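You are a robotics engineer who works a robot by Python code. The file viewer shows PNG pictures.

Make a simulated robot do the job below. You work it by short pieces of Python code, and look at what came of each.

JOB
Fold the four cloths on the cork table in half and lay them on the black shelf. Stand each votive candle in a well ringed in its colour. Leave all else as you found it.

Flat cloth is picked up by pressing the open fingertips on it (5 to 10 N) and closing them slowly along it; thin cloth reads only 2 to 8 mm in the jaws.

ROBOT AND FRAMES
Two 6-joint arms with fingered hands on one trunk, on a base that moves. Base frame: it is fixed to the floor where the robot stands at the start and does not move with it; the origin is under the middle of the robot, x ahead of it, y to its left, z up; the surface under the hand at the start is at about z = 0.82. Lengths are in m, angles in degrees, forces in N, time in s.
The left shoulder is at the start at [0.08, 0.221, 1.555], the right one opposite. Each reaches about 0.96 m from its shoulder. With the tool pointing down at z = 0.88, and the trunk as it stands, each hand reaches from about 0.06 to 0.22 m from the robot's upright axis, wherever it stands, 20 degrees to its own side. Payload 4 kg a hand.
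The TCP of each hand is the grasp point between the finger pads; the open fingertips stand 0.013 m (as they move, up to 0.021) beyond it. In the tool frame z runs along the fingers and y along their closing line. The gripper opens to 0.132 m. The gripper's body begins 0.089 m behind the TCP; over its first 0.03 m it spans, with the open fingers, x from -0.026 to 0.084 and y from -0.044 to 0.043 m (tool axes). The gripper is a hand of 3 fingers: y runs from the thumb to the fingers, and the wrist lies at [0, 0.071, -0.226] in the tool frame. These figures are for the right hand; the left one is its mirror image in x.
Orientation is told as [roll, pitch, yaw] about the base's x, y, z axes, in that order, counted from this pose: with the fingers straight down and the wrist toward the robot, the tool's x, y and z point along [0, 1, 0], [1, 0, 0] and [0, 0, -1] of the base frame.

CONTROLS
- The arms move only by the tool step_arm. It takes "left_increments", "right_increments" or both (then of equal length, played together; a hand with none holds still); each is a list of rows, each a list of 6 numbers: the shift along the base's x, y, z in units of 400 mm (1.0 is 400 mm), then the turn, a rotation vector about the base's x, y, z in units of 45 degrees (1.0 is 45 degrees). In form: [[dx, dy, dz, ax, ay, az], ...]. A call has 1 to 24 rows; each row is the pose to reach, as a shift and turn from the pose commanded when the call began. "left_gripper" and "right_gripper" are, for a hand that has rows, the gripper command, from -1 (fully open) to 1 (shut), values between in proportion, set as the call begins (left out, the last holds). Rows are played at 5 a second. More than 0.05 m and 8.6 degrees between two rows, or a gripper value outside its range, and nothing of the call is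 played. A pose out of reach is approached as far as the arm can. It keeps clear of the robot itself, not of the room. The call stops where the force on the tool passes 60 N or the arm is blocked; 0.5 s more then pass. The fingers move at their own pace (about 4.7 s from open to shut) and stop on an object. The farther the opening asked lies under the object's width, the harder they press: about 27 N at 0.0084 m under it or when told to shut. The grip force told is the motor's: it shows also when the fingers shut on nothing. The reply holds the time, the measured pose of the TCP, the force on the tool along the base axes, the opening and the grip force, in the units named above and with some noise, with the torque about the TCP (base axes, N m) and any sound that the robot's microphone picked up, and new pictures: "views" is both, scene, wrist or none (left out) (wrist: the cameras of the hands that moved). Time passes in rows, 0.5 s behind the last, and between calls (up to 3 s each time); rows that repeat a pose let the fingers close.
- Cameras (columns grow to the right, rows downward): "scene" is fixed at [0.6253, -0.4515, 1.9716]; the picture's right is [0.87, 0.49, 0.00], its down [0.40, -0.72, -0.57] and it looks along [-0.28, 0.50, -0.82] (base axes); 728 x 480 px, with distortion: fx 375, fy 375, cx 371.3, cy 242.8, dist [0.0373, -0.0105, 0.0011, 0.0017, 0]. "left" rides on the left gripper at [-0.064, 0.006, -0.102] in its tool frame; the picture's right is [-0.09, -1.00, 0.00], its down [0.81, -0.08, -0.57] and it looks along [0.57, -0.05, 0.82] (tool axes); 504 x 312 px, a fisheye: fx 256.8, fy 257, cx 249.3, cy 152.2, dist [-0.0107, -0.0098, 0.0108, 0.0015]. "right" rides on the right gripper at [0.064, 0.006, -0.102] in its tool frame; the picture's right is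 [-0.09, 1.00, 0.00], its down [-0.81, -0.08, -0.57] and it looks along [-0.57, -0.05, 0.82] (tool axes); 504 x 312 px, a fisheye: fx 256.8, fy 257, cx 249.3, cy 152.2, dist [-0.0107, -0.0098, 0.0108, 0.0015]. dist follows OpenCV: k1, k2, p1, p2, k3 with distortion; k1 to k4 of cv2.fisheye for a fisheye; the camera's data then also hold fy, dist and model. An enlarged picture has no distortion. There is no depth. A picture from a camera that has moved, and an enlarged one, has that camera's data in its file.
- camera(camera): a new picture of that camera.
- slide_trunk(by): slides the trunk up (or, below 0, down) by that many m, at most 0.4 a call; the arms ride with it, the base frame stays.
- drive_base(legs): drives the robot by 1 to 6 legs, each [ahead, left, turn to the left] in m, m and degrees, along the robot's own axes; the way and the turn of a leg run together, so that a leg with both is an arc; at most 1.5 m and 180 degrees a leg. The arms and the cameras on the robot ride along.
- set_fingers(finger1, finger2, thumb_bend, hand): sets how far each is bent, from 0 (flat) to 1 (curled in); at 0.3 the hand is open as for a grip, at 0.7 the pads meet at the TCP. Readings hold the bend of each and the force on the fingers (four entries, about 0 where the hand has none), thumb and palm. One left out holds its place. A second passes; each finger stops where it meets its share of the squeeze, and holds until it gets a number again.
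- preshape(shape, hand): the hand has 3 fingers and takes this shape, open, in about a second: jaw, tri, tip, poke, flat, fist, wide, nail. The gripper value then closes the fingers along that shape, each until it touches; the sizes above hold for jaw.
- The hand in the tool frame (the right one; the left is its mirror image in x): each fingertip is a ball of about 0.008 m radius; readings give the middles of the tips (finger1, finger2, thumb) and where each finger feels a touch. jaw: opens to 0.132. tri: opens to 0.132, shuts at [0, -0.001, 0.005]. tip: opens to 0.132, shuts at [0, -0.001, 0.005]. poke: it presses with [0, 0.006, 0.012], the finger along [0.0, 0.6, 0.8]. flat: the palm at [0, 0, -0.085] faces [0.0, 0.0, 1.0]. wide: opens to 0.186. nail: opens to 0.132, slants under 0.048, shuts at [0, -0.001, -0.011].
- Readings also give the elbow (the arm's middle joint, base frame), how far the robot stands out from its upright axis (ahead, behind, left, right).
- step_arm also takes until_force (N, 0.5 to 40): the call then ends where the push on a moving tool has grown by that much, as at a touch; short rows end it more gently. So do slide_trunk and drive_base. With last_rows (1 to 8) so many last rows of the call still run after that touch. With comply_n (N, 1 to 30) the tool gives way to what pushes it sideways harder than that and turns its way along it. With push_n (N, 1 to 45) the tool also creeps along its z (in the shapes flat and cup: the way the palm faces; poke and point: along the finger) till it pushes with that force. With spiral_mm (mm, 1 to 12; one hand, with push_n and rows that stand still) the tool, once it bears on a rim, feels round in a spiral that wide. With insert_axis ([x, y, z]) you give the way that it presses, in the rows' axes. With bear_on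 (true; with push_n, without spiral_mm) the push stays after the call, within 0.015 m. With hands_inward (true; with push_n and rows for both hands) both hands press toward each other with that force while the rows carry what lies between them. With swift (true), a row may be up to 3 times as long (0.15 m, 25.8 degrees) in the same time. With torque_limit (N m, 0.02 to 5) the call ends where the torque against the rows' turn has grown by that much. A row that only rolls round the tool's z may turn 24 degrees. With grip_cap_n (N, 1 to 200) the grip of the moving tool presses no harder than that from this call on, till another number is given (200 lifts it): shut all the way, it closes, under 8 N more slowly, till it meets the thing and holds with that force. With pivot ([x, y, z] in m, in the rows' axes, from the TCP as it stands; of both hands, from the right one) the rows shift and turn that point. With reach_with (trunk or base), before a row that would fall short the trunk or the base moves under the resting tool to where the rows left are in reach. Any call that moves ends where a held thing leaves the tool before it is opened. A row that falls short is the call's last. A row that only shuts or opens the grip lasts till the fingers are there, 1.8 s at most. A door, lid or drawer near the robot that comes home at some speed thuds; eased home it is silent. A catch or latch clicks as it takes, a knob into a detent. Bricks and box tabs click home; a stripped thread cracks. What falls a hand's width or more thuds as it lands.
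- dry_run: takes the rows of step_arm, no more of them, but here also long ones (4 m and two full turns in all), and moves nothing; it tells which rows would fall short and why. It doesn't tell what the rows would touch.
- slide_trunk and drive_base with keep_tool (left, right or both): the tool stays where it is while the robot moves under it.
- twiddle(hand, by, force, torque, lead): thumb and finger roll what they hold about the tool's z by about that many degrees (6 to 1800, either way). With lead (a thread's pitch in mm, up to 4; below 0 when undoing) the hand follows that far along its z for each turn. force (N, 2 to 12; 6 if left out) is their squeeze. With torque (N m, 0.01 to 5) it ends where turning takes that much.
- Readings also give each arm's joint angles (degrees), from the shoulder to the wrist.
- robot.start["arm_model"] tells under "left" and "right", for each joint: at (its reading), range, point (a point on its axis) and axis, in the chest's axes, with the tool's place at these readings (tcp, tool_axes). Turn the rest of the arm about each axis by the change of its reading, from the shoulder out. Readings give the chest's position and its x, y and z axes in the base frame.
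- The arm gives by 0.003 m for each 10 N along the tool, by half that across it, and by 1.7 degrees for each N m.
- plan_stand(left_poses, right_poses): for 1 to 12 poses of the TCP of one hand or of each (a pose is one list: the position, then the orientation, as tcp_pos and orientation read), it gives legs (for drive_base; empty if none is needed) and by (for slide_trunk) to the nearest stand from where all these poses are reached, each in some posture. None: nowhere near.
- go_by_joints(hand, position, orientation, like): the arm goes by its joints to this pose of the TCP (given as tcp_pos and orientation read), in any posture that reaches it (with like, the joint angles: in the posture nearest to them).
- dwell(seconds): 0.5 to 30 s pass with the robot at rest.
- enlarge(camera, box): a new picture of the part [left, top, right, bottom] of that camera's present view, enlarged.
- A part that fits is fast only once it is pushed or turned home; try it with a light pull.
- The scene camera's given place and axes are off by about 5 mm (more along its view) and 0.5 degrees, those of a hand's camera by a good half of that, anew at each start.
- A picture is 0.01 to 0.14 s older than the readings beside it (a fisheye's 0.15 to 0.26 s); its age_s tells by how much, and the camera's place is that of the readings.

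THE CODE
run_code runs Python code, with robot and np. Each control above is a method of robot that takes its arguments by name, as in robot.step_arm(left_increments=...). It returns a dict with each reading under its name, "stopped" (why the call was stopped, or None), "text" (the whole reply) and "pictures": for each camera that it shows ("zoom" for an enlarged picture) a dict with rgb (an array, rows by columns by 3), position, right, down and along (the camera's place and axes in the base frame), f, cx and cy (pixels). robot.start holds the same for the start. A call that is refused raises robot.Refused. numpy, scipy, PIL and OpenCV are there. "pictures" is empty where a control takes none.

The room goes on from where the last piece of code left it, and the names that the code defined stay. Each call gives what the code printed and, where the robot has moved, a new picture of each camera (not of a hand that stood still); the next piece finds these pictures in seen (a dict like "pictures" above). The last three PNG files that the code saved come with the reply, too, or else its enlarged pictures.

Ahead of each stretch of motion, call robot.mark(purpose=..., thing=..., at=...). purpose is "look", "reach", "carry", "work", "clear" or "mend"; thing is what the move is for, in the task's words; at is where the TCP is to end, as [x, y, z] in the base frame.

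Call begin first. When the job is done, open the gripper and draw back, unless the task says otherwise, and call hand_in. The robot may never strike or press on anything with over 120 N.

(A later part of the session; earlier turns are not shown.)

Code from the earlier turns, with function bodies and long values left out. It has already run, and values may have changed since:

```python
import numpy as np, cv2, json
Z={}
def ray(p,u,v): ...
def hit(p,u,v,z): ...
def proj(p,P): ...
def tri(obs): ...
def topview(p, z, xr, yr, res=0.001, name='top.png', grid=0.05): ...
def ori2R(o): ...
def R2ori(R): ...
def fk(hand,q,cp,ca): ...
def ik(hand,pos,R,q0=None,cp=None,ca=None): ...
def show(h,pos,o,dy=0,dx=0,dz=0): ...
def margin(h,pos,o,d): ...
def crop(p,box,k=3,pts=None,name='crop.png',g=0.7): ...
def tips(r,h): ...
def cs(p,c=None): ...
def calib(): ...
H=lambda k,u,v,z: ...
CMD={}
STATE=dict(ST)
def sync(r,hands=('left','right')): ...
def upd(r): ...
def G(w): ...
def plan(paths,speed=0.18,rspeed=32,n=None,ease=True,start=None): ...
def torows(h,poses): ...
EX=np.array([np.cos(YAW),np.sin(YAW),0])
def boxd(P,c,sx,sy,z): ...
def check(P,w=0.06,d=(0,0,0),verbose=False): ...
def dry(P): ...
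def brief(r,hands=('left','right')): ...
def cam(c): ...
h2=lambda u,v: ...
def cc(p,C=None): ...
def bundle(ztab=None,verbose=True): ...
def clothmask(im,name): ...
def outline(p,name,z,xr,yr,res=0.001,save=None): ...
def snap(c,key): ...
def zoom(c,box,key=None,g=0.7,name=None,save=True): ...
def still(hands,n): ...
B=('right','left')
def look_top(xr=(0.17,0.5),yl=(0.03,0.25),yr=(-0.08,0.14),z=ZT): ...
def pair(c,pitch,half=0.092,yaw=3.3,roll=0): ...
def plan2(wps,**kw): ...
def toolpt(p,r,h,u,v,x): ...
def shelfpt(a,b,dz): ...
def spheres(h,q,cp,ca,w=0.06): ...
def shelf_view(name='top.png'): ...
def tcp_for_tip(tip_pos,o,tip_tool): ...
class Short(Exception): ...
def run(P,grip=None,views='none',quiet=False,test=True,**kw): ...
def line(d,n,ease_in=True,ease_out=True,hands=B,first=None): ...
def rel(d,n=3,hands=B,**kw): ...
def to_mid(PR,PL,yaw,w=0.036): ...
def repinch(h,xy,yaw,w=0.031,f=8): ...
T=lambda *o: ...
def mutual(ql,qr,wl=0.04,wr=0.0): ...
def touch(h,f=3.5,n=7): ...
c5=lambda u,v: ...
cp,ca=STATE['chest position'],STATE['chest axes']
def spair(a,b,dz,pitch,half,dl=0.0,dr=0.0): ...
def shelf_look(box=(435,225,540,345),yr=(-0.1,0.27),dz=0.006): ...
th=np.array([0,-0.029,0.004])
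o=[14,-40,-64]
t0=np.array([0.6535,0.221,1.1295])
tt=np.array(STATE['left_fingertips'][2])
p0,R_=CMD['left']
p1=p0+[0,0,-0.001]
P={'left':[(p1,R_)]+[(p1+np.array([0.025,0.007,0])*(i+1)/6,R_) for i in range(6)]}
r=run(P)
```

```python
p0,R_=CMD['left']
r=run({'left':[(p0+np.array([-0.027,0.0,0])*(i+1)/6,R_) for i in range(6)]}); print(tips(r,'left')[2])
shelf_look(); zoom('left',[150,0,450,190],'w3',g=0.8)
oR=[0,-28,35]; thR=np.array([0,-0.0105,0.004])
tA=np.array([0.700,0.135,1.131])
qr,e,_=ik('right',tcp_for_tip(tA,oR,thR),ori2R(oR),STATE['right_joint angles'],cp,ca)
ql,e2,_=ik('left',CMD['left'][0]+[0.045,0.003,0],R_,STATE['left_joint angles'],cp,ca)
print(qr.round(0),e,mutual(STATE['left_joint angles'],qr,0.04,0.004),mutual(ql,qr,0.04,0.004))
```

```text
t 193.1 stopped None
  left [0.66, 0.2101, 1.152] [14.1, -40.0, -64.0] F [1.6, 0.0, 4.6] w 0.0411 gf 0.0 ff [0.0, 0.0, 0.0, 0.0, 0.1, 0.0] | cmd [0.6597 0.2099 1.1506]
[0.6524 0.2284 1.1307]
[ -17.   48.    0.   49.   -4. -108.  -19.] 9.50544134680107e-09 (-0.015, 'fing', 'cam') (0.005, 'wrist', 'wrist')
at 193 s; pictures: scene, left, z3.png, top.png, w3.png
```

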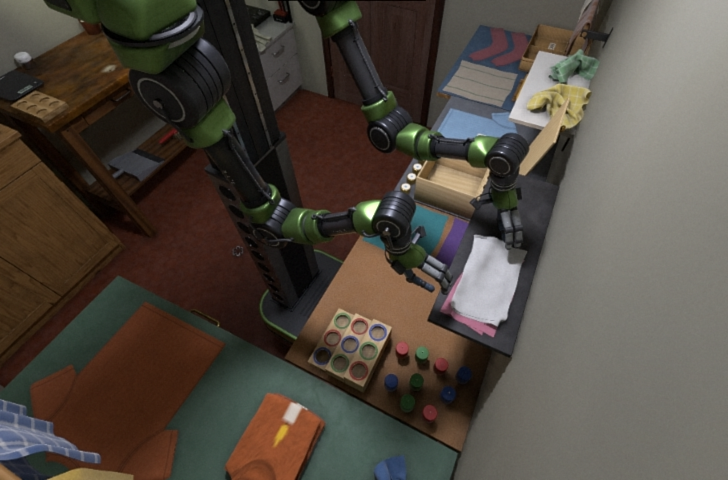

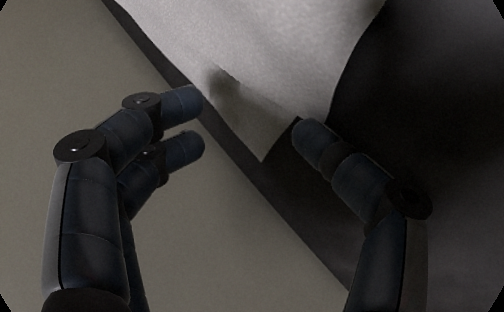

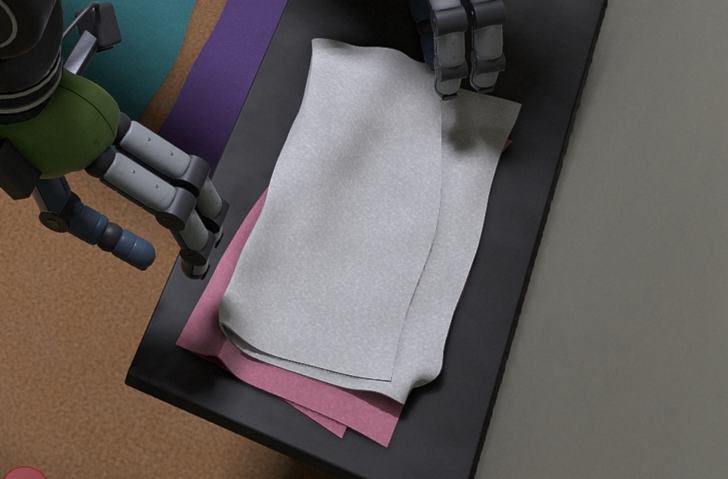

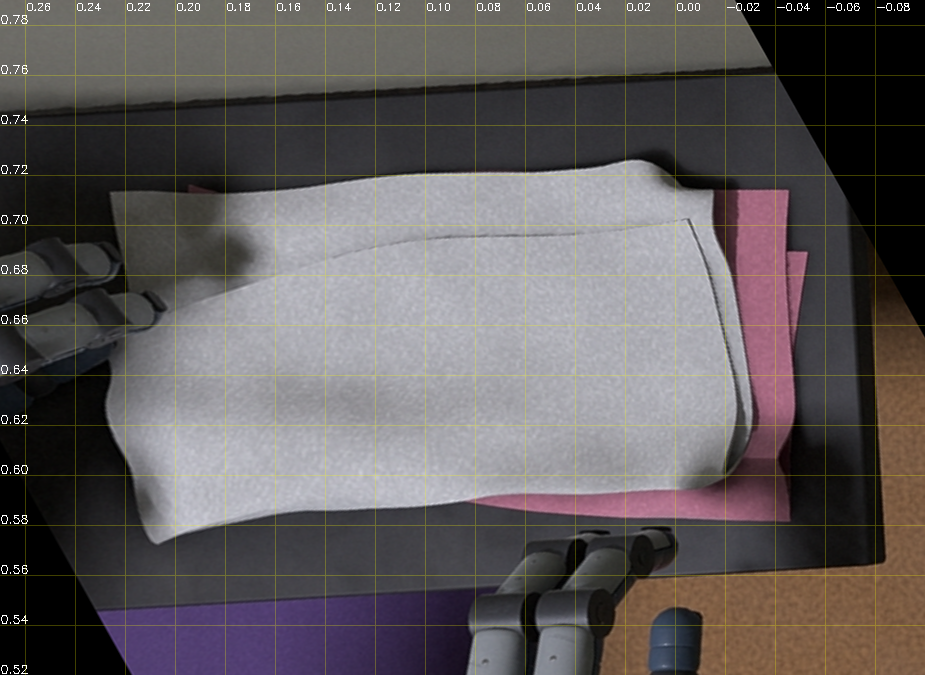

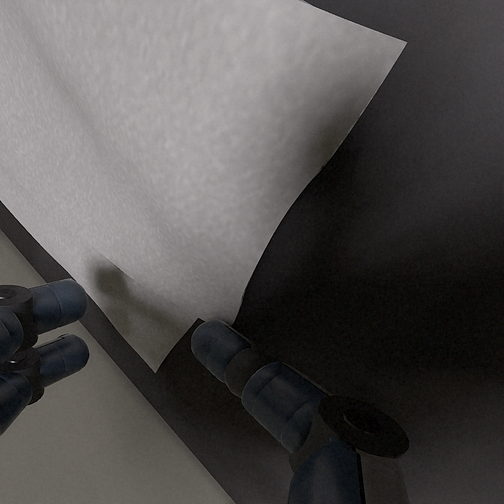

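```python
tA=np.array([0.703,0.145,1.131])
for oR in([25,-30,20],[30,-30,10],[35,-30,0],[30,-30,30],[40,-30,10],[20,-30,40],[35,-33,20]):
    p_=tcp_for_tip(tA,oR,thR); qr,e,_=ik('right',p_,ori2R(oR),STATE['right_joint angles'],cp,ca)
    S_=spheres('right',qr,cp,ca,0.004)
    print(oR,qr.round(0),round(e,4),mutual(STATE['left_joint angles'],qr,0.04,0.004),mutual(ql,qr,0.04,0.004),'wall %.3f'%min((np.array([0.767,-0.06,0])-c)@EX-r_ for c,r_,n in S_),'f2 z %.3f'%(p_+ori2R(oR)@[-0.012,0.0105,0.004])[2],'cam2 %.3f'%[c[2]-r_ for c,r_,n in S_ if n=='cam2'][0])
```

```text
[25, -30, 20] [ -10.   53.    0.   36.   17. -104.  -22.] 0.0 (0.019, 'fing', 'cam') (0.014, 'fing', 'fing') wall -0.004 f2 z 1.137 cam2 1.199
[30, -30, 10] [  -9.   49.    0.   42.   23. -104.  -14.] 0.0 (0.021, 'fing', 'cam') (0.017, 'fing', 'fing') wall -0.003 f2 z 1.136 cam2 1.191
[35, -30, 0] [  -9.   45.    0.   49.   29. -103.   -7.] 0.0 (0.023, 'fing', 'cam') (0.019, 'fing', 'fing') wall 0.001 f2 z 1.136 cam2 1.182
[30, -30, 30] [ -9.  65.   0.  12.  16. -95. -39.] 0.0062 (0.034, 'fing', 'cam') (0.011, 'fing', 'fing') wall -0.001 f2 z 1.136 cam2 1.194
[40, -30, 10] [  -6.   56.    0.   27.   29. -100.  -26.] 0.0 (0.041, 'fing', 'cam') (0.017, 'fing', 'fing') wall -0.006 f2 z 1.135 cam2 1.173
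[20, -30, 40] [-11.  66.   0.  12.   8. -94. -40.] 0.0021 (0.024, 'fing', 'cam') (0.005, 'fing', 'fing') wall -0.002 f2 z 1.138 cam2 1.207
[35, -33, 20] [ -7.  58.   0.  23.  23. -99. -34.] 0.0 (0.038, 'fing', 'cam') (0.014, 'fing', 'fing') wall -0.005 f2 z 1.137 cam2 1.181
at 193 s; pictures: none, as the robot has not moved
```

```python
oR=[35,-32,0]; tA=np.array([0.699,0.143,1.131]); pA=tcp_for_tip(tA,oR,thR)
robot.mark(purpose='mend',thing='white cloth',at=pA.round(3).tolist())
P=plan({'right':[([0.63,0.04,1.175],[18,-44,2]),(pA+[-0.004,-0.012,0.024],oR),(pA+[0,0,0.007],oR)]},speed=0.1,rspeed=24)
check(P,0.004); qr=STATE['right_joint angles']; mm=[]
for p_,R_ in P['right']:
    qr,_,_=ik('right',p_,R_,qr,cp,ca); mm.append(mutual(STATE['left_joint angles'],qr,0.04,0.004))
print(min(mm))
r=run(P,grip=G(0.004)); r=touch('right')
p0,R_=CMD['right']; r=run({'right':[(p0-[0,0,0.0008],R_)]}); print(tips(r,'right'))
shelf_look()
```

```text
right 14 rows; err 0.0000 0.0 wristmargin 0.7 {'shelf': (0.011, 13.0, 'thumb'), 'box': (0.418, 13.0, 'thumb'), 'wall': (0.007, 13.0, 'fing')} q end [  -9.   42.    0.   55.   28. -105.   -6.]
(0.025, 'fing', 'cam')
t 196.6 stopped None
  right [0.7073, 0.1396, 1.1463] [35.1, -32.1, -0.7] F [-1.9, -1.1, 0.5] w 0.0044 gf 0.0 ff [0.0, 0.0, 0.1, 0.1, 0.0, 0.1] | cmd [0.7062 0.1407 1.1463]
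t 198.3 stopped stopped in row 6 (right hand): the force on the tool changed by as much as was asked; the commanded pose now lies on the row's line, as far along as the tool got
  right [0.7069, 0.1393, 1.1411] [35.2, -32.1, -0.7] F [-1.4, 0.0, 3.3] w 0.0041 gf 0.0 ff [0.1, 0.0, 0.1, 0.0, 0.0, 0.0] | cmd [0.7069 0.1393 1.1411]
 thumb [0.7001 0.142  1.133 ]
t 198.8 stopped None
  right [0.7072, 0.1394, 1.1412] [35.2, -32.2, -0.7] F [-1.1, -0.2, 4.3] w 0.0046 gf 0.0 ff [0.1, 0.0, 0.0, 0.0, 0.0, 0.0] | cmd [0.7069 0.1393 1.1403]
[[0.7139 0.1523 1.1476]
 [0.7218 0.1327 1.138 ]
 [0.7002 0.1415 1.1327]]
at 199 s; pictures: scene, right, z3.png, top.png
```

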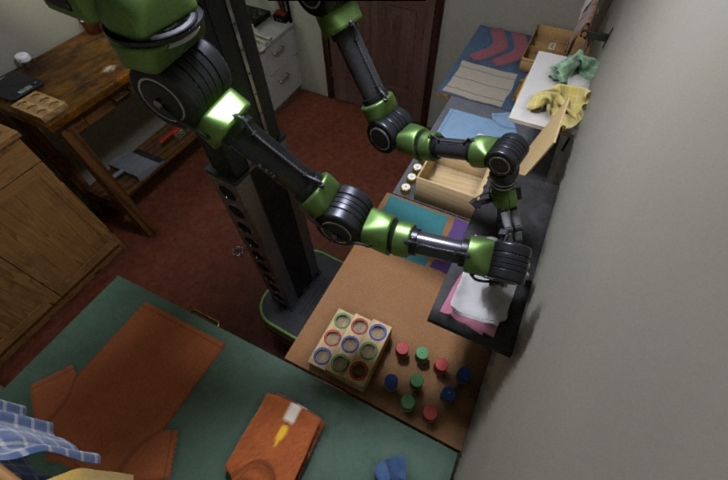

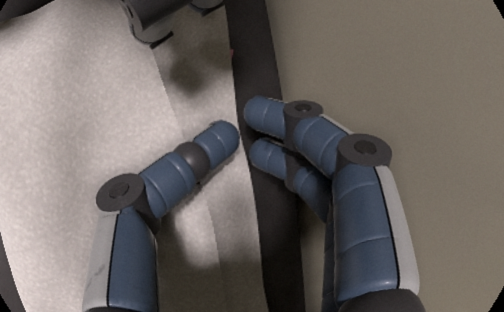

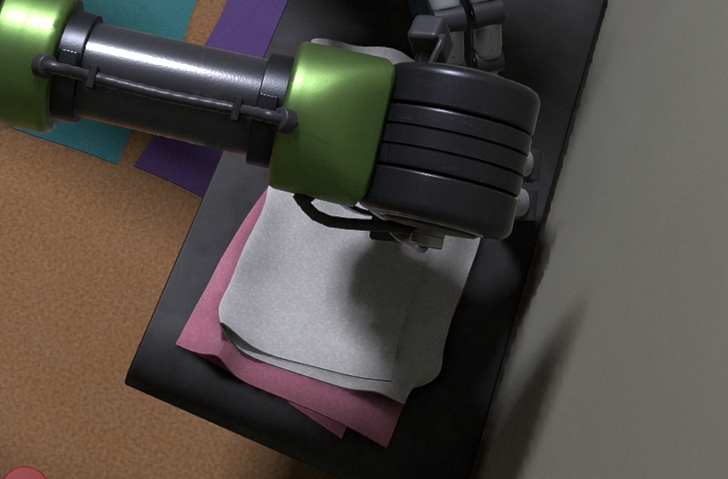

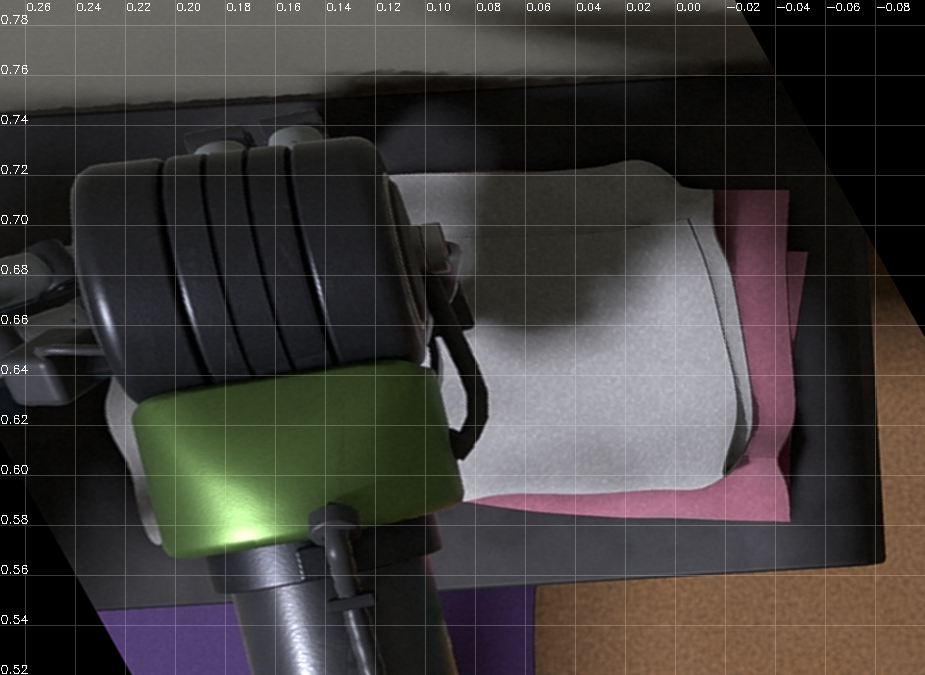

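```python
p0,R_=CMD['left']
r=run({'left':[(p0+np.array([0.023,0.007,0])*(i+1)/6,R_) for i in range(6)]}); print(tips(r,'left')[2])
zoom('left',[150,0,450,190],'w3',g=0.8);zoom('left',[100,0,480,20],'w4',g=0.8);zoom('right',[20,0,400,20],'w6',g=1);
```

```text
t 200.5 stopped None
  left [0.6819, 0.217, 1.1525] [13.9, -39.9, -63.9] F [-1.5, -0.5, -0.3] w 0.0406 gf 0.0 ff [0.0, 0.1, 0.0, 0.1, 0.0, 0.0] | cmd [0.6827 0.2169 1.1506]
[0.6736 0.2352 1.1313]
at 201 s; pictures: scene, left, w3.png, w4.png, w6.png
```

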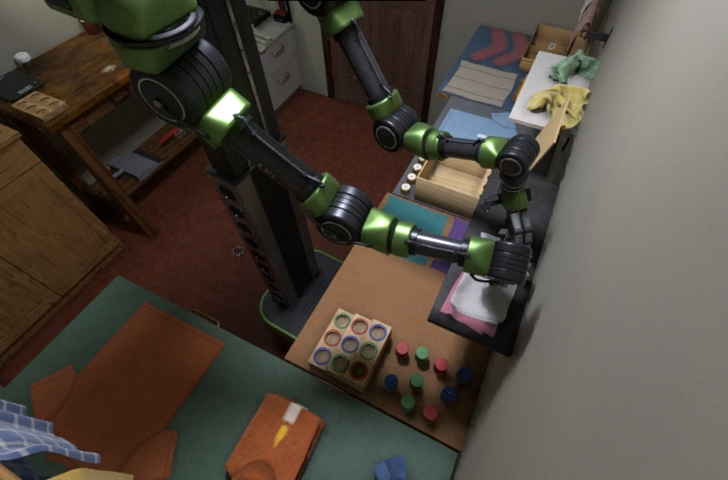

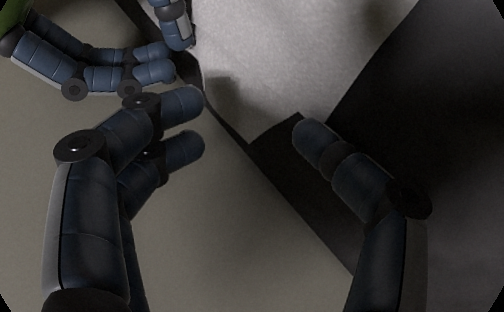

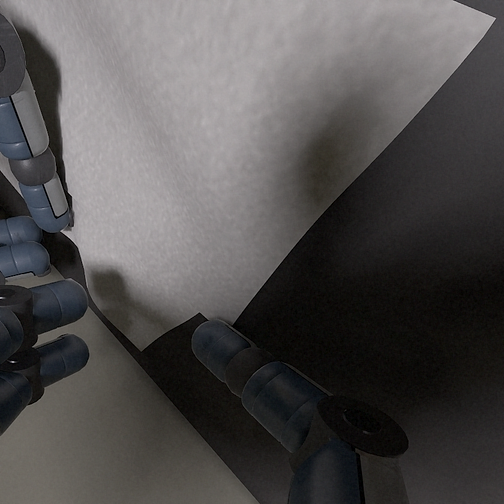

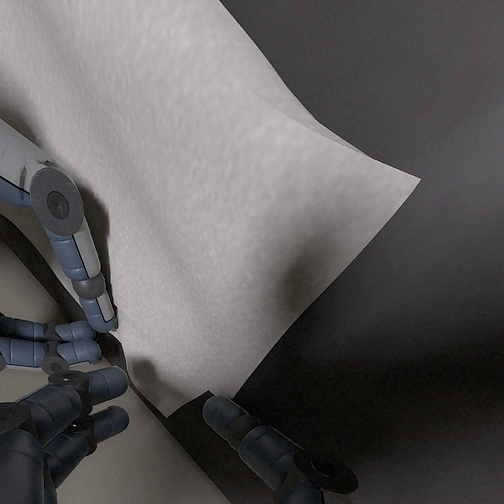

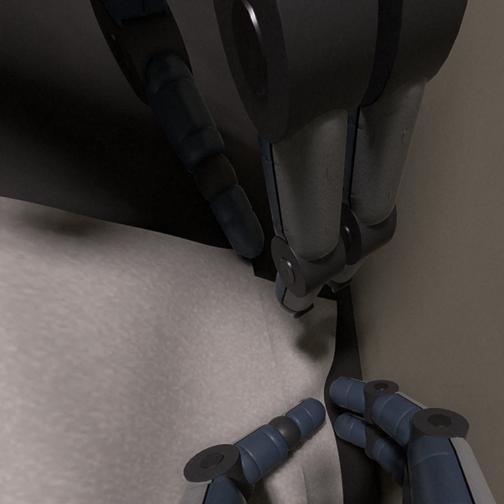

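```python
robot.mark(purpose='mend',thing='white cloth',at=[0.62,0.225,1.151])
p0,R_=CMD['right']
P=plan({'right':[(p0+[0,0,0.018],[35,-34,0]),([0.63,0.03,1.18],[18,-46,2]),([0.50,-0.04,1.17],[0,-53,3])]},speed=0.13,rspeed=28)
check(P,0.004); r=run(P)
p0,R_=CMD['left']; p0=p0-[0,0,0.0007]
P={'left':[(p0+np.array([-0.062,0.006,0])*(i+1)/10,R_) for i in range(10)]}
r=run(P); print(tips(r,'left')[2])
shelf_look(); zoom('left',[150,0,504,190],'w3',g=0.8)
```

```text
right 14 rows; err 0.0000 0.0 wristmargin 2.5 {'shelf': (0.015, 0.0, 'thumb'), 'box': (0.421, 0.0, 'thumb'), 'wall': (0.007, 0.0, 'fing')} q end [  -7.   -5.    0.  127.   -2. -108.    4.]
t 203.9 stopped None
  right [0.4994, -0.0403, 1.1694] [0.0, -53.2, 3.1] F [-2.5, -1.4, 0.0] w 0.0048 gf 0.0 ff [0.1, 0.0, 0.1, 0.0, 0.0, 0.0] | cmd [ 0.5  -0.04  1.17]
t 206.4 stopped None
  left [0.6205, 0.2227, 1.1523] [14.1, -39.9, -64.0] F [0.1, -0.4, 0.2] w 0.0405 gf 0.0 ff [0.1, 0.0, 0.0, 0.1, 0.0, 0.0] | cmd [0.6207 0.2229 1.1499]
[0.6123 0.2409 1.1311]
at 206 s; pictures: scene, right, left, z3.png, top.png, w3.png
```

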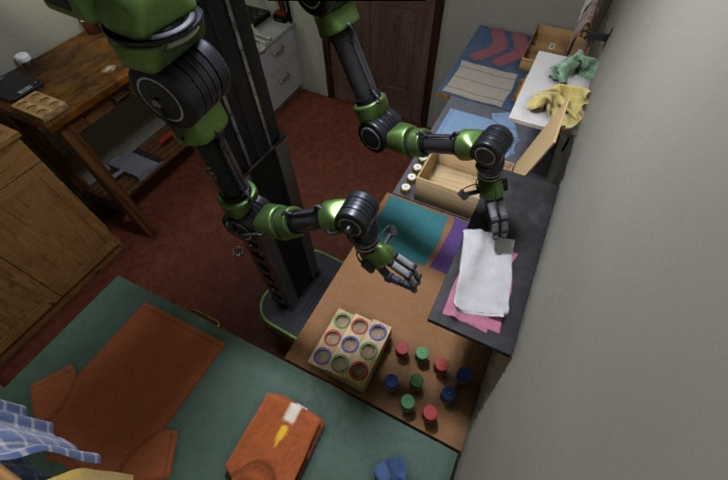

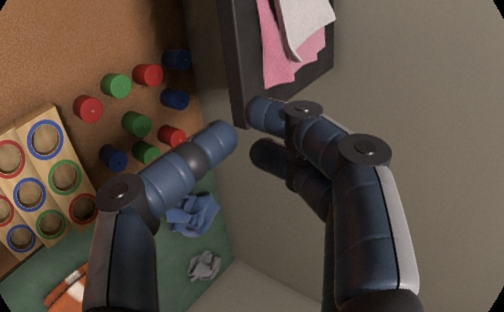

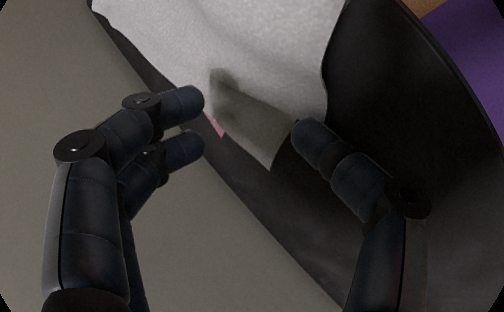

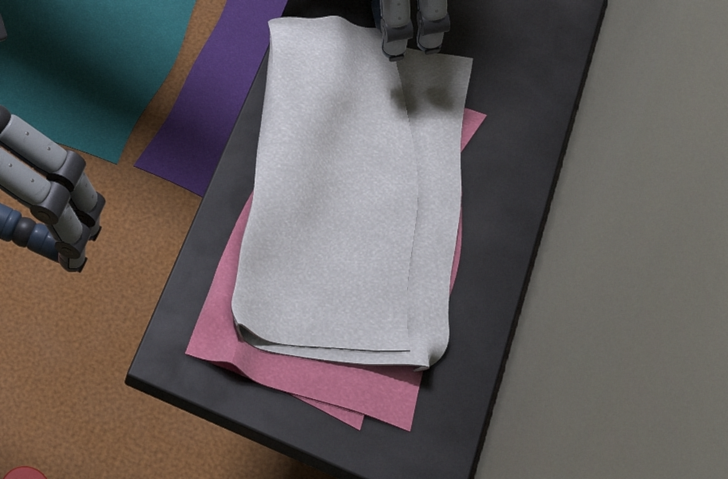

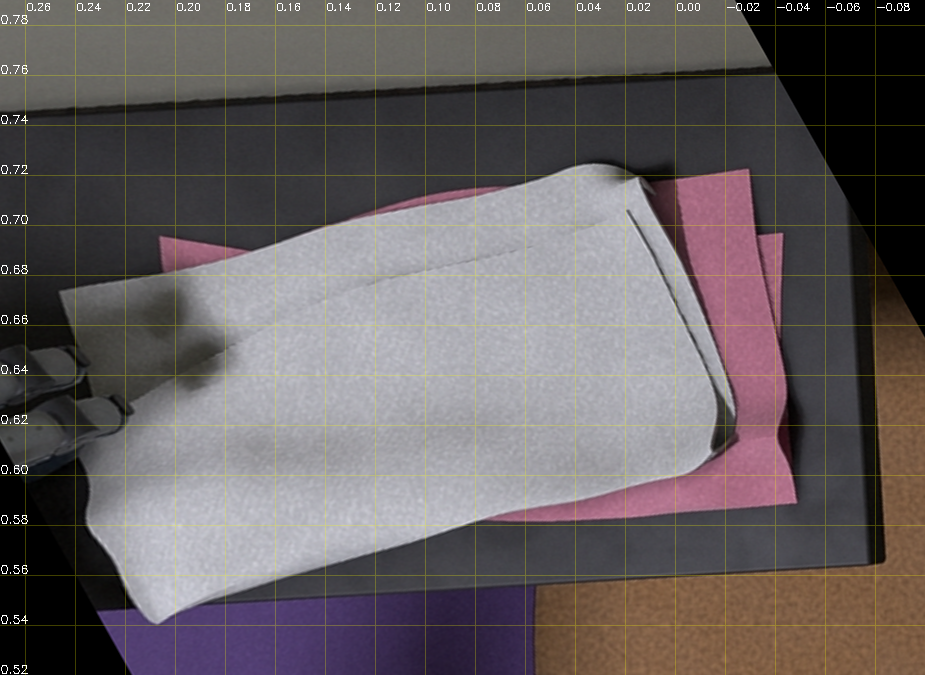

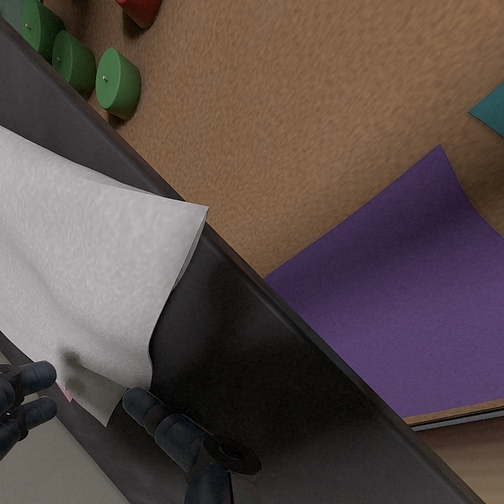

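```python
zoom('left',[270,0,400,140],'w3',g=0.6);zoom('scene',[452,220,512,265],'w7',g=0.7);
```

```text
at 206 s; pictures: w3.png, w7.png
```

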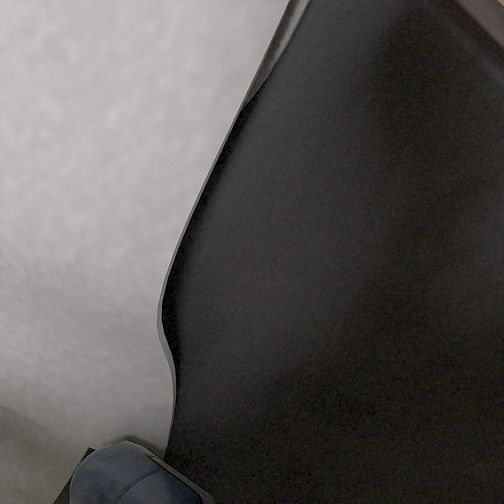

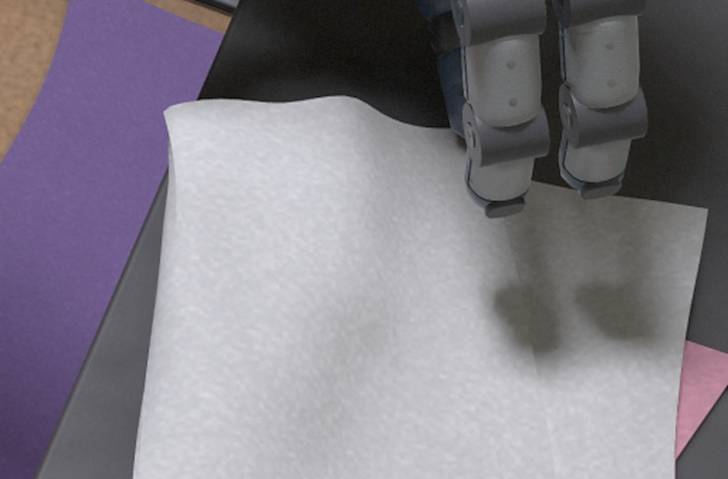

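```python
def curve3d(k1,pts1,k2,pts2):
    p2=np.array(pts2,float); t=np.linspace(0,len(p2)-1,400); dense=np.stack([np.interp(t,np.arange(len(p2)),p2[:,i]) for i in(0,1)],1)
    for u,v in pts1:
        best=min(((tri([(cc(Z[k1]),u,v),(cc(Z[k2]),a,b)]),(a,b)) for a,b in dense),key=lambda z:z[0][1][0]); print((u,v),best[0][0],round(best[0][1][0],4),np.round(best[1]))
curve3d('w3',[(168,440),(176,400),(170,355),(161,320),(172,265),(205,185),(245,105),(290,5)],'w7',[(163,109),(200,100),(260,103),(300,100),(345,96),(365,103),(395,120),(430,127),(452,127)])
```

```text
(168, 440) [0.6044 0.2396 1.1208] 0.0 [436. 127.]
(176, 400) [0.596  0.2348 1.1234] 0.0 [402. 121.]
(170, 355) [0.5857 0.2288 1.1319] 0.0 [364. 103.]
(161, 320) [0.5805 0.2246 1.1362] 0.0 [343.  96.]
(172, 265) [0.5745 0.2204 1.1361] 0.0 [315.  99.]
(205, 185) [0.5664 0.2163 1.1342] 0.0 [278. 102.]
(245, 105) [0.5588 0.2133 1.1325] 0.0001 [245. 102.]
(290, 5) [0.5507 0.21   1.1318] 0.0001 [210. 100.]
at 206 s; pictures: none, as the robot has not moved
```

```python
p0,R_=CMD['left']
r=run({'left':[(p0+np.array([-0.032,0.004,0])*(i+1)/6,R_) for i in range(6)]}); print(tips(r,'left')[2])
p0,R_=CMD['left']
P=plan({'left':[(p0+[0,0.003,0.02],[14,-43,-62]),([0.53,0.24,1.195],[6,-60,-25]),([0.465,0.19,1.165],[0,-68,12])]},speed=0.1,rspeed=30)
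check(P,0.04); r=run(P)
zoom('left',[150,0,400,200],'w3',g=0.7);zoom('scene',[440,215,510,275],'w7',g=0.8);
```

```text
t 208.1 stopped None
  left [0.5883, 0.2271, 1.1523] [14.0, -39.9, -64.0] F [0.1, -0.6, 0.0] w 0.041 gf 0.1 ff [0.0, 0.0, 0.0, 0.1, 0.1, 0.1] | cmd [0.5887 0.2269 1.1499]
[0.5802 0.2459 1.1292]
left 15 rows; err 0.0000 0.0 wristmargin 6.9 {'shelf': (0.009, 0.0, 'thumb'), 'box': (0.266, 2.0, 'elbow'), 'wall': (0.133, 0.0, 'fing')} q end [-39.  -8.   0. 119. -21. -93.  46.]
t 212.0 stopped None
  left [0.4645, 0.1896, 1.1669] [0.9, -68.2, 10.9] F [-1.1, 1.3, -0.6] w 0.0401 gf 0.0 ff [0.0, 0.0, 0.0, 0.0, 0.0, 0.0] | cmd [0.465 0.19  1.165]
at 212 s; pictures: scene, left, w3.png, w7.png
```

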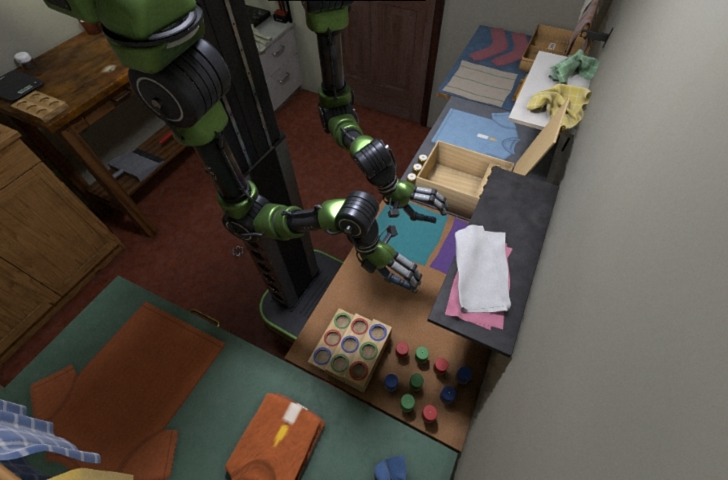

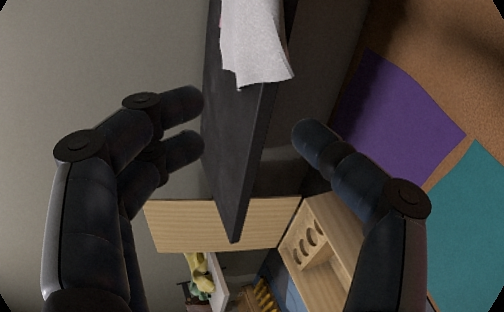

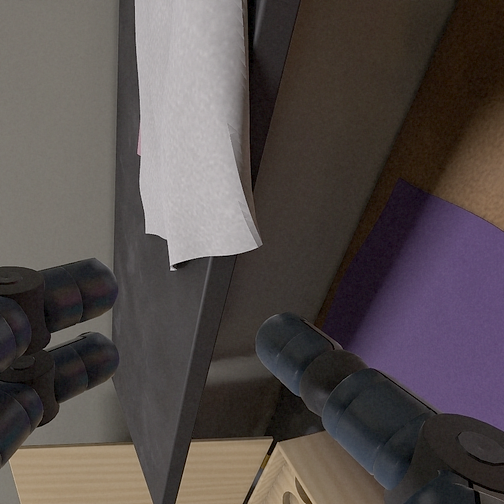

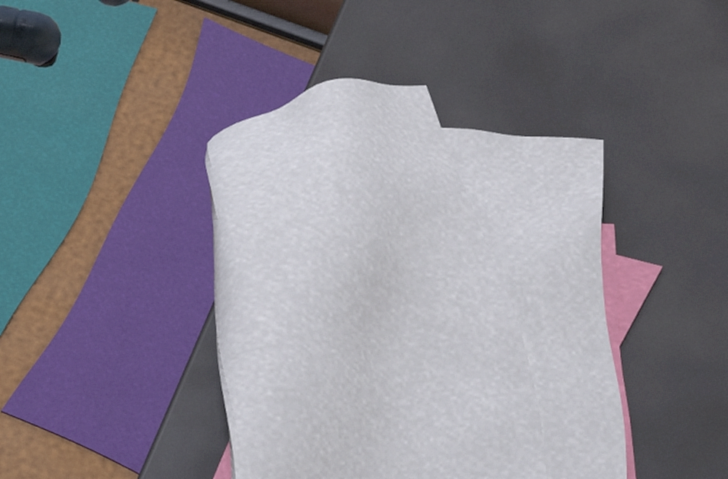

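```python
A,e=T(('w3',262,245),('w7',208,145));print('crease end',A,e)
curve3d('w3',[(254,220),(249,180),(248,120),(247,50)],'w7',[(208,145),(211,190),(215,250),(217,320),(226,400),(234,479)])
curve3d('w3',[(235,253),(205,257),(185,260)],'w7',[(208,145),(240,122),(280,108),(320,84),(345,78),(380,84),(427,86)])
```

```text
crease end [0.5243 0.1977 1.1088] [0.001394413897988139, 0.0013944138979880712]
(254, 220) [0.529  0.1873 1.1127] 0.0 [210. 169.]
(249, 180) [0.5347 0.1731 1.1168] 0.0 [212. 198.]
(248, 120) [0.5432 0.1542 1.1189] 0.0 [215. 244.]
(247, 50) [0.5513 0.1345 1.1214] 0.0 [216. 292.]
(235, 253) [0.5293 0.2032 1.1172] 0.0 [230. 129.]
(205, 257) [0.5404 0.2117 1.1257] 0.0 [274. 110.]
(185, 260) [0.5472 0.2173 1.1326] 0.0 [302.  95.]
at 212 s; pictures: none, as the robot has not moved
```

```python
o=[0,-82,18]; g=np.array([0.5315,0.187,1.1245]); zL=ori2R(o)[:,2]
robot.mark(purpose='mend',thing='white cloth',at=g.round(3).tolist())
P=plan({'left':[(g-0.04*zL-[0,0,0.004],o),(g,o)]},speed=0.06,rspeed=20); check(P,0.05)
r=run(P,grip=G(0.05))
zoom('left',[150,20,400,240],'w3',g=0.7);print(tips(r,'left'))
```

```text
left 10 rows; err 0.0000 0.0 wristmargin 24.5 {'shelf': (0.012, 9.0, 'thumb'), 'box': (0.3, 9.0, 'fore'), 'wall': (0.201, 9.0, 'fing')} q end [-39.  -1.   0.  98. -36. -73.  60.]
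t 214.8 stopped None
  left [0.5317, 0.1864, 1.1259] [2.9, -82.1, 15.3] F [-1.6, 0.9, -0.1] w 0.0498 gf 0.0 ff [0.0, 0.0, 0.0, 0.0, 0.0, 0.0] | cmd [0.5315 0.187  1.1245]
[[0.5446 0.1777 1.1582]
 [0.5372 0.2011 1.1582]
 [0.5307 0.186  1.0917]]
at 215 s; pictures: scene, left, w3.png
```

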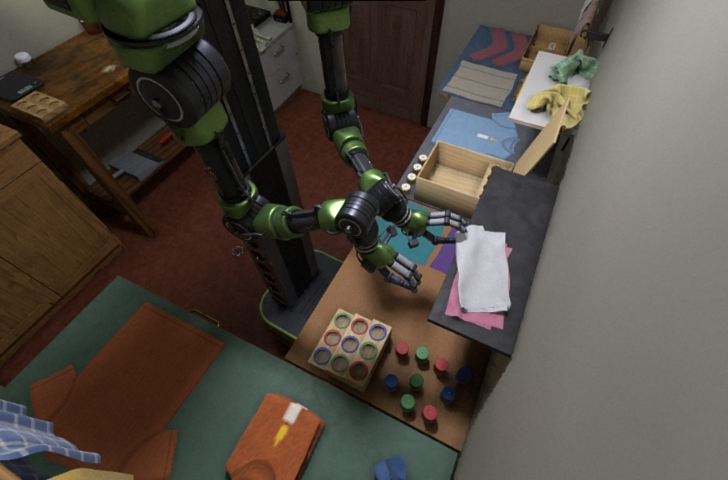

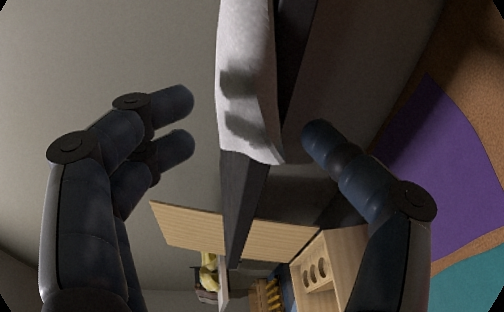

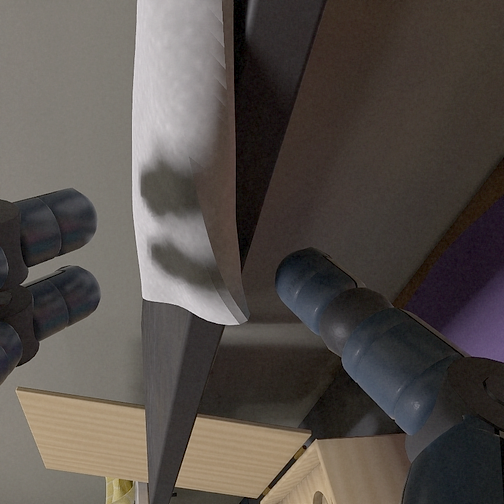

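```python
p0,R_=CMD['left']; g=p0+[0.0032,0.003,0.001]
r=run({'left':[(g,R_)]*11},grip=1); print(r['left_fingertips'])
zoom('left',[150,20,400,240],'w3',g=0.7);zoom('scene',[440,215,510,275],'w7',g=0.8);
```

```text
t 217.6 stopped None
  left [0.5331, 0.1892, 1.1268] [3.1, -82.0, 15.0] F [-3.6, 0.6, -0.9] w 0.0 gf 26.9 ff [0.1, 0.0, 0.0, 0.0, 2.3, 0.0] | cmd [0.5347 0.19   1.1255]
[[-0.0117, 0.0052, 0.0064], [0.0119, 0.0031, 0.0046], [0.0002, -0.0087, 0.005]]
at 218 s; pictures: scene, left, w3.png, w7.png
```

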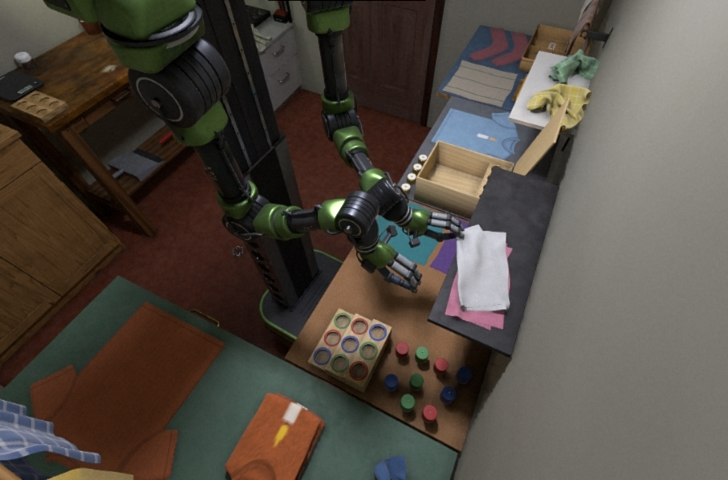

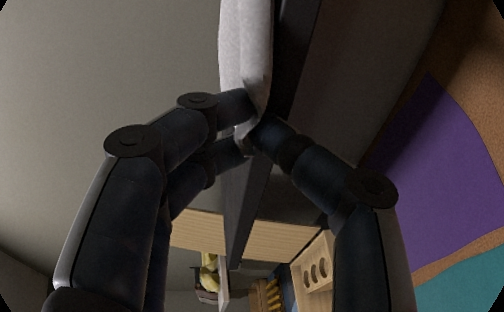

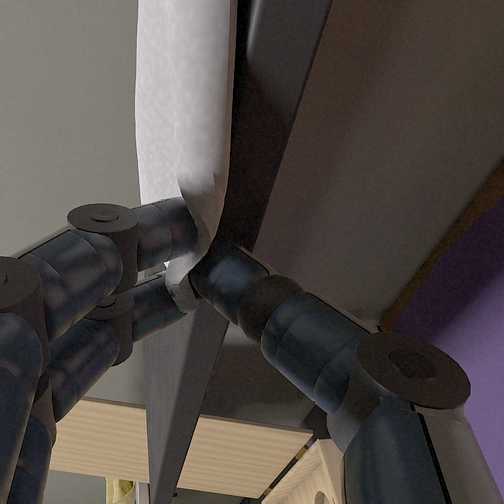

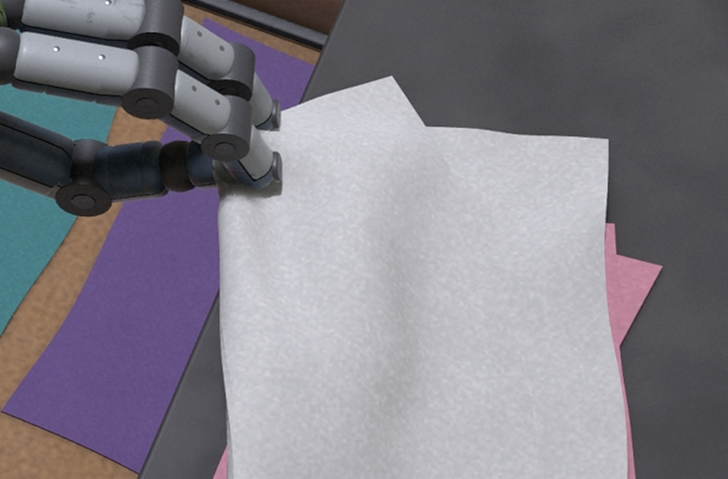

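```python
sync(STATE,['left']); p0,R_=CMD['left']
robot.mark(purpose='mend',thing='white cloth',at=[0.44,0.15,1.25])
P=plan({'left':[(p0+[-0.003,0,0.012],R_),([0.55,0.172,1.20],[0,-82,15]),([0.60,0.115,1.31],[0,-82,10]),([0.615,0.075,1.40],[0,-84,5])],
        'right':[([0.498,-0.042,1.168],[0,-53,3]),([0.47,-0.09,1.12],[10,-48,0]),([0.44,-0.13,1.06],[35,-38,0]),([0.42,-0.11,1.01],[55,-30,-5])]},speed=0.09)
check(P,0.03)
st={h:P[h][-1] for h in B}
P2=plan({'left':[([0.53,0.11,1.39],[0,-84,5]),([0.46,0.14,1.31],[0,-80,5]),([0.44,0.15,1.25],[0,-75,5])]},speed=0.09,start=st); check(P2,0)
r=run(P,grip={'right':G(0.06)}); zoom('scene',[420,200,550,350],'w7',g=0.9)
```

```text
left 20 rows; err 0.0000 0.0 wristmargin 17.2 {'shelf': (0.008, 0.0, 'thumb'), 'box': (0.298, 5.0, 'elbow'), 'wall': (0.128, 18.0, 'fing')} q end [-39.  26.   0. 108. -29. -98.  30.]
right 20 rows; err 0.0157 6.3 wristmargin 0.0 {'shelf': (0.065, 3.0, 'fing'), 'box': (0.537, 0.0, 'cam'), 'wall': (0.24, 0.0, 'fing')} q end [  32.    2.    0.   83.   31. -115.  -53.]
left 17 rows; err 0.0000 0.0 wristmargin 11.1 {'shelf': (0.155, 16.0, 'thumb'), 'box': (0.304, 10.0, 'elbow'), 'wall': (0.136, 0.0, 'fing')} q end [-47.  -7.   0. 130. -27. -98.  42.]
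Traceback (most recent call last):
  File "code107", line 9, in <module>
    r=run(P,grip={'right':G(0.06)}); zoom('scene',[420,200,550,350],'w7',g=0.9)
  File "code42", line 11, in run
    if 'every row is in reach' not in t: raise Short(t)
                                         ^^^^^^^^^^^^^^
Short: right hand would fall short: row 11, 12, 13, 14, 15, 16, 17, 18, 19, 20 (row 11: joint 5 at its end (1 is at the shoulder); short by 0.007 m and 3.0 degrees; no clear posture reaches the last pose from here; it does with the base -0.1 m ahead and 0.0 to the left; it does with the tool turned by [5.0, -9.0, -11.0] degrees about the base axes; with reach_with the robot looks for a place from which the rows are in reach)
left fingertips at the last pose, as now bent (base frame): [[0.624, 0.064, 1.405], [0.621, 0.088, 1.403], [0.619, 0.076, 1.392]]
right fingertips at the last pose, as now bent (base frame): [[0.425, -0.099, 1.02], [0.434, -0.114, 1.003], [0.412, -0.106, 1.001]]
at 218 s; pictures: scene
```

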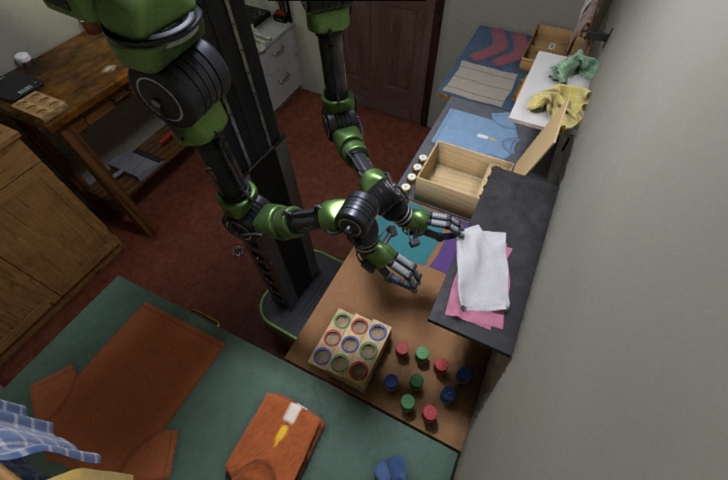

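```python
P=plan({'left':[(p0+[-0.003,0,0.012],R_),([0.55,0.172,1.20],[0,-82,15]),([0.60,0.115,1.31],[0,-82,10]),([0.615,0.075,1.40],[0,-84,5])],
        'right':[([0.498,-0.041,1.168],[0,-53,3]),([0.47,-0.04,1.12],[6,-50,0]),([0.43,-0.03,1.06],[20,-44,-8]),([0.40,-0.01,1.01],[40,-32,-18])]},speed=0.09)
check(P,0.03)
r=run(P,grip={'right':G(0.06)}); zoom('scene',[420,200,550,350],'w7',g=0.9)
```

```text
left 20 rows; err 0.0000 0.0 wristmargin 17.2 {'shelf': (0.008, 0.0, 'thumb'), 'box': (0.298, 5.0, 'elbow'), 'wall': (0.128, 18.0, 'fing')} q end [-39.  26.   0. 108. -29. -98.  30.]
right 20 rows; err 0.0000 0.0 wristmargin 6.9 {'shelf': (0.063, 3.0, 'fing'), 'box': (0.493, 19.0, 'thumb'), 'wall': (0.24, 0.0, 'fing')} q end [  11.  -15.    0.  109.   32. -102.  -12.]
t 222.3 stopped None
  left [0.616, 0.0753, 1.4003] [0.7, -84.0, 4.4] F [-1.8, 1.0, -1.2] w 0.0 gf 12.1 ff [0.0, 0.0, 0.0, 0.0, 0.0, 0.0] | cmd [0.615 0.075 1.4  ]
  right [0.3991, -0.0097, 1.0097] [40.1, -32.0, -18.1] F [-1.5, -1.1, -0.2] w 0.0593 gf 0.0 ff [0.0, 0.1, 0.0, 0.0, 0.0, 0.0] | cmd [ 0.4  -0.01  1.01]
at 222 s; pictures: scene, right, left, w7.png
```

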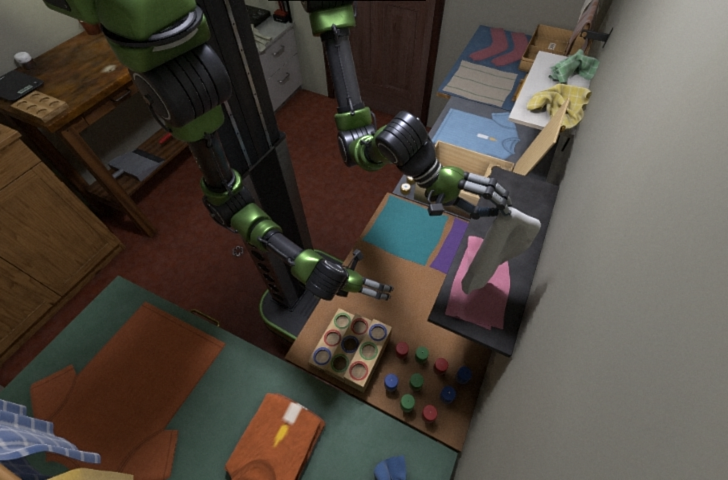

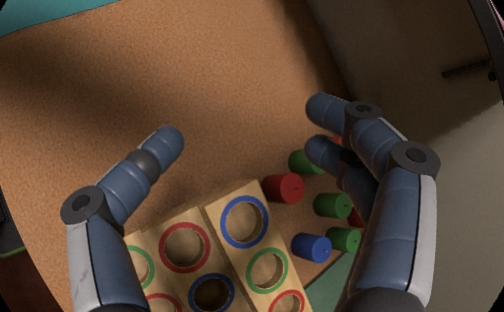

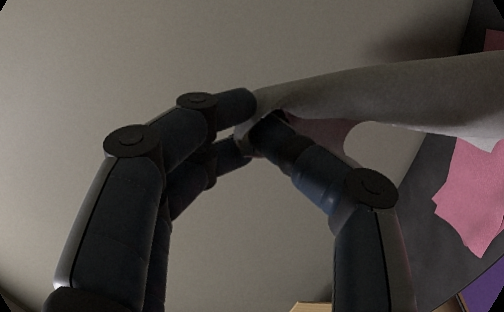

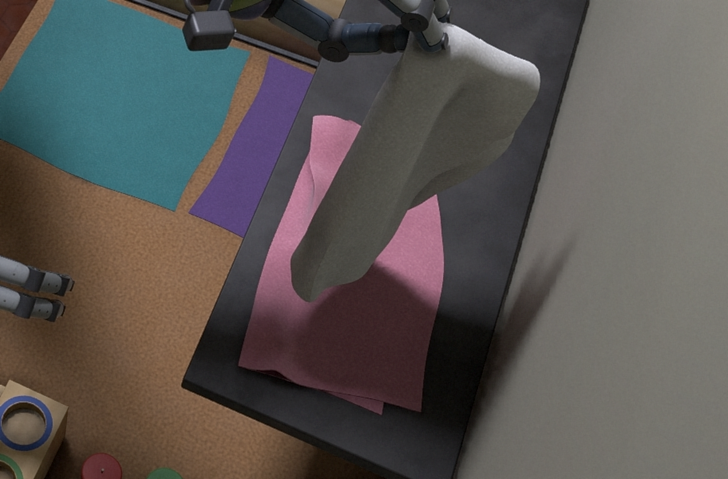

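```python
P2=plan({'left':[([0.52,0.11,1.39],[0,-84,5]),([0.44,0.15,1.32],[0,-82,5]),([0.42,0.17,1.24],[0,-76,5])]},speed=0.1); check(P2,0)
r=run(P2,grip=1); r=robot.dwell(seconds=2); upd(r); print(r['left_gripper_force'],r['left_fingertips'])
zoom('scene',[380,170,500,310],'w7',g=0.8);zoom('right',[60,0,440,10],'w5',g=0.7);zoom('left',[220,0,504,220],'w6',g=0.7);
```

```text
left 18 rows; err 0.0000 0.0 wristmargin 10.1 {'shelf': (0.161, 17.0, 'thumb'), 'box': (0.305, 9.0, 'elbow'), 'wall': (0.136, 0.0, 'fing')} q end [-48. -13.   0. 132. -28. -95.  44.]
t 227.6 stopped None
  left [0.421, 0.1701, 1.2406] [-0.6, -76.0, 5.7] F [-1.2, 0.7, -1.0] w 0.0 gf 11.8 ff [0.1, 0.1, 0.0, 0.0, 0.1, 0.0] | cmd [0.42 0.17 1.24]
12.2 [[-0.0117, 0.0052, 0.0064], [0.0119, 0.0031, 0.0046], [0.0001, -0.0088, 0.004]]
at 230 s; pictures: scene, left, w7.png, w5.png, w6.png
```

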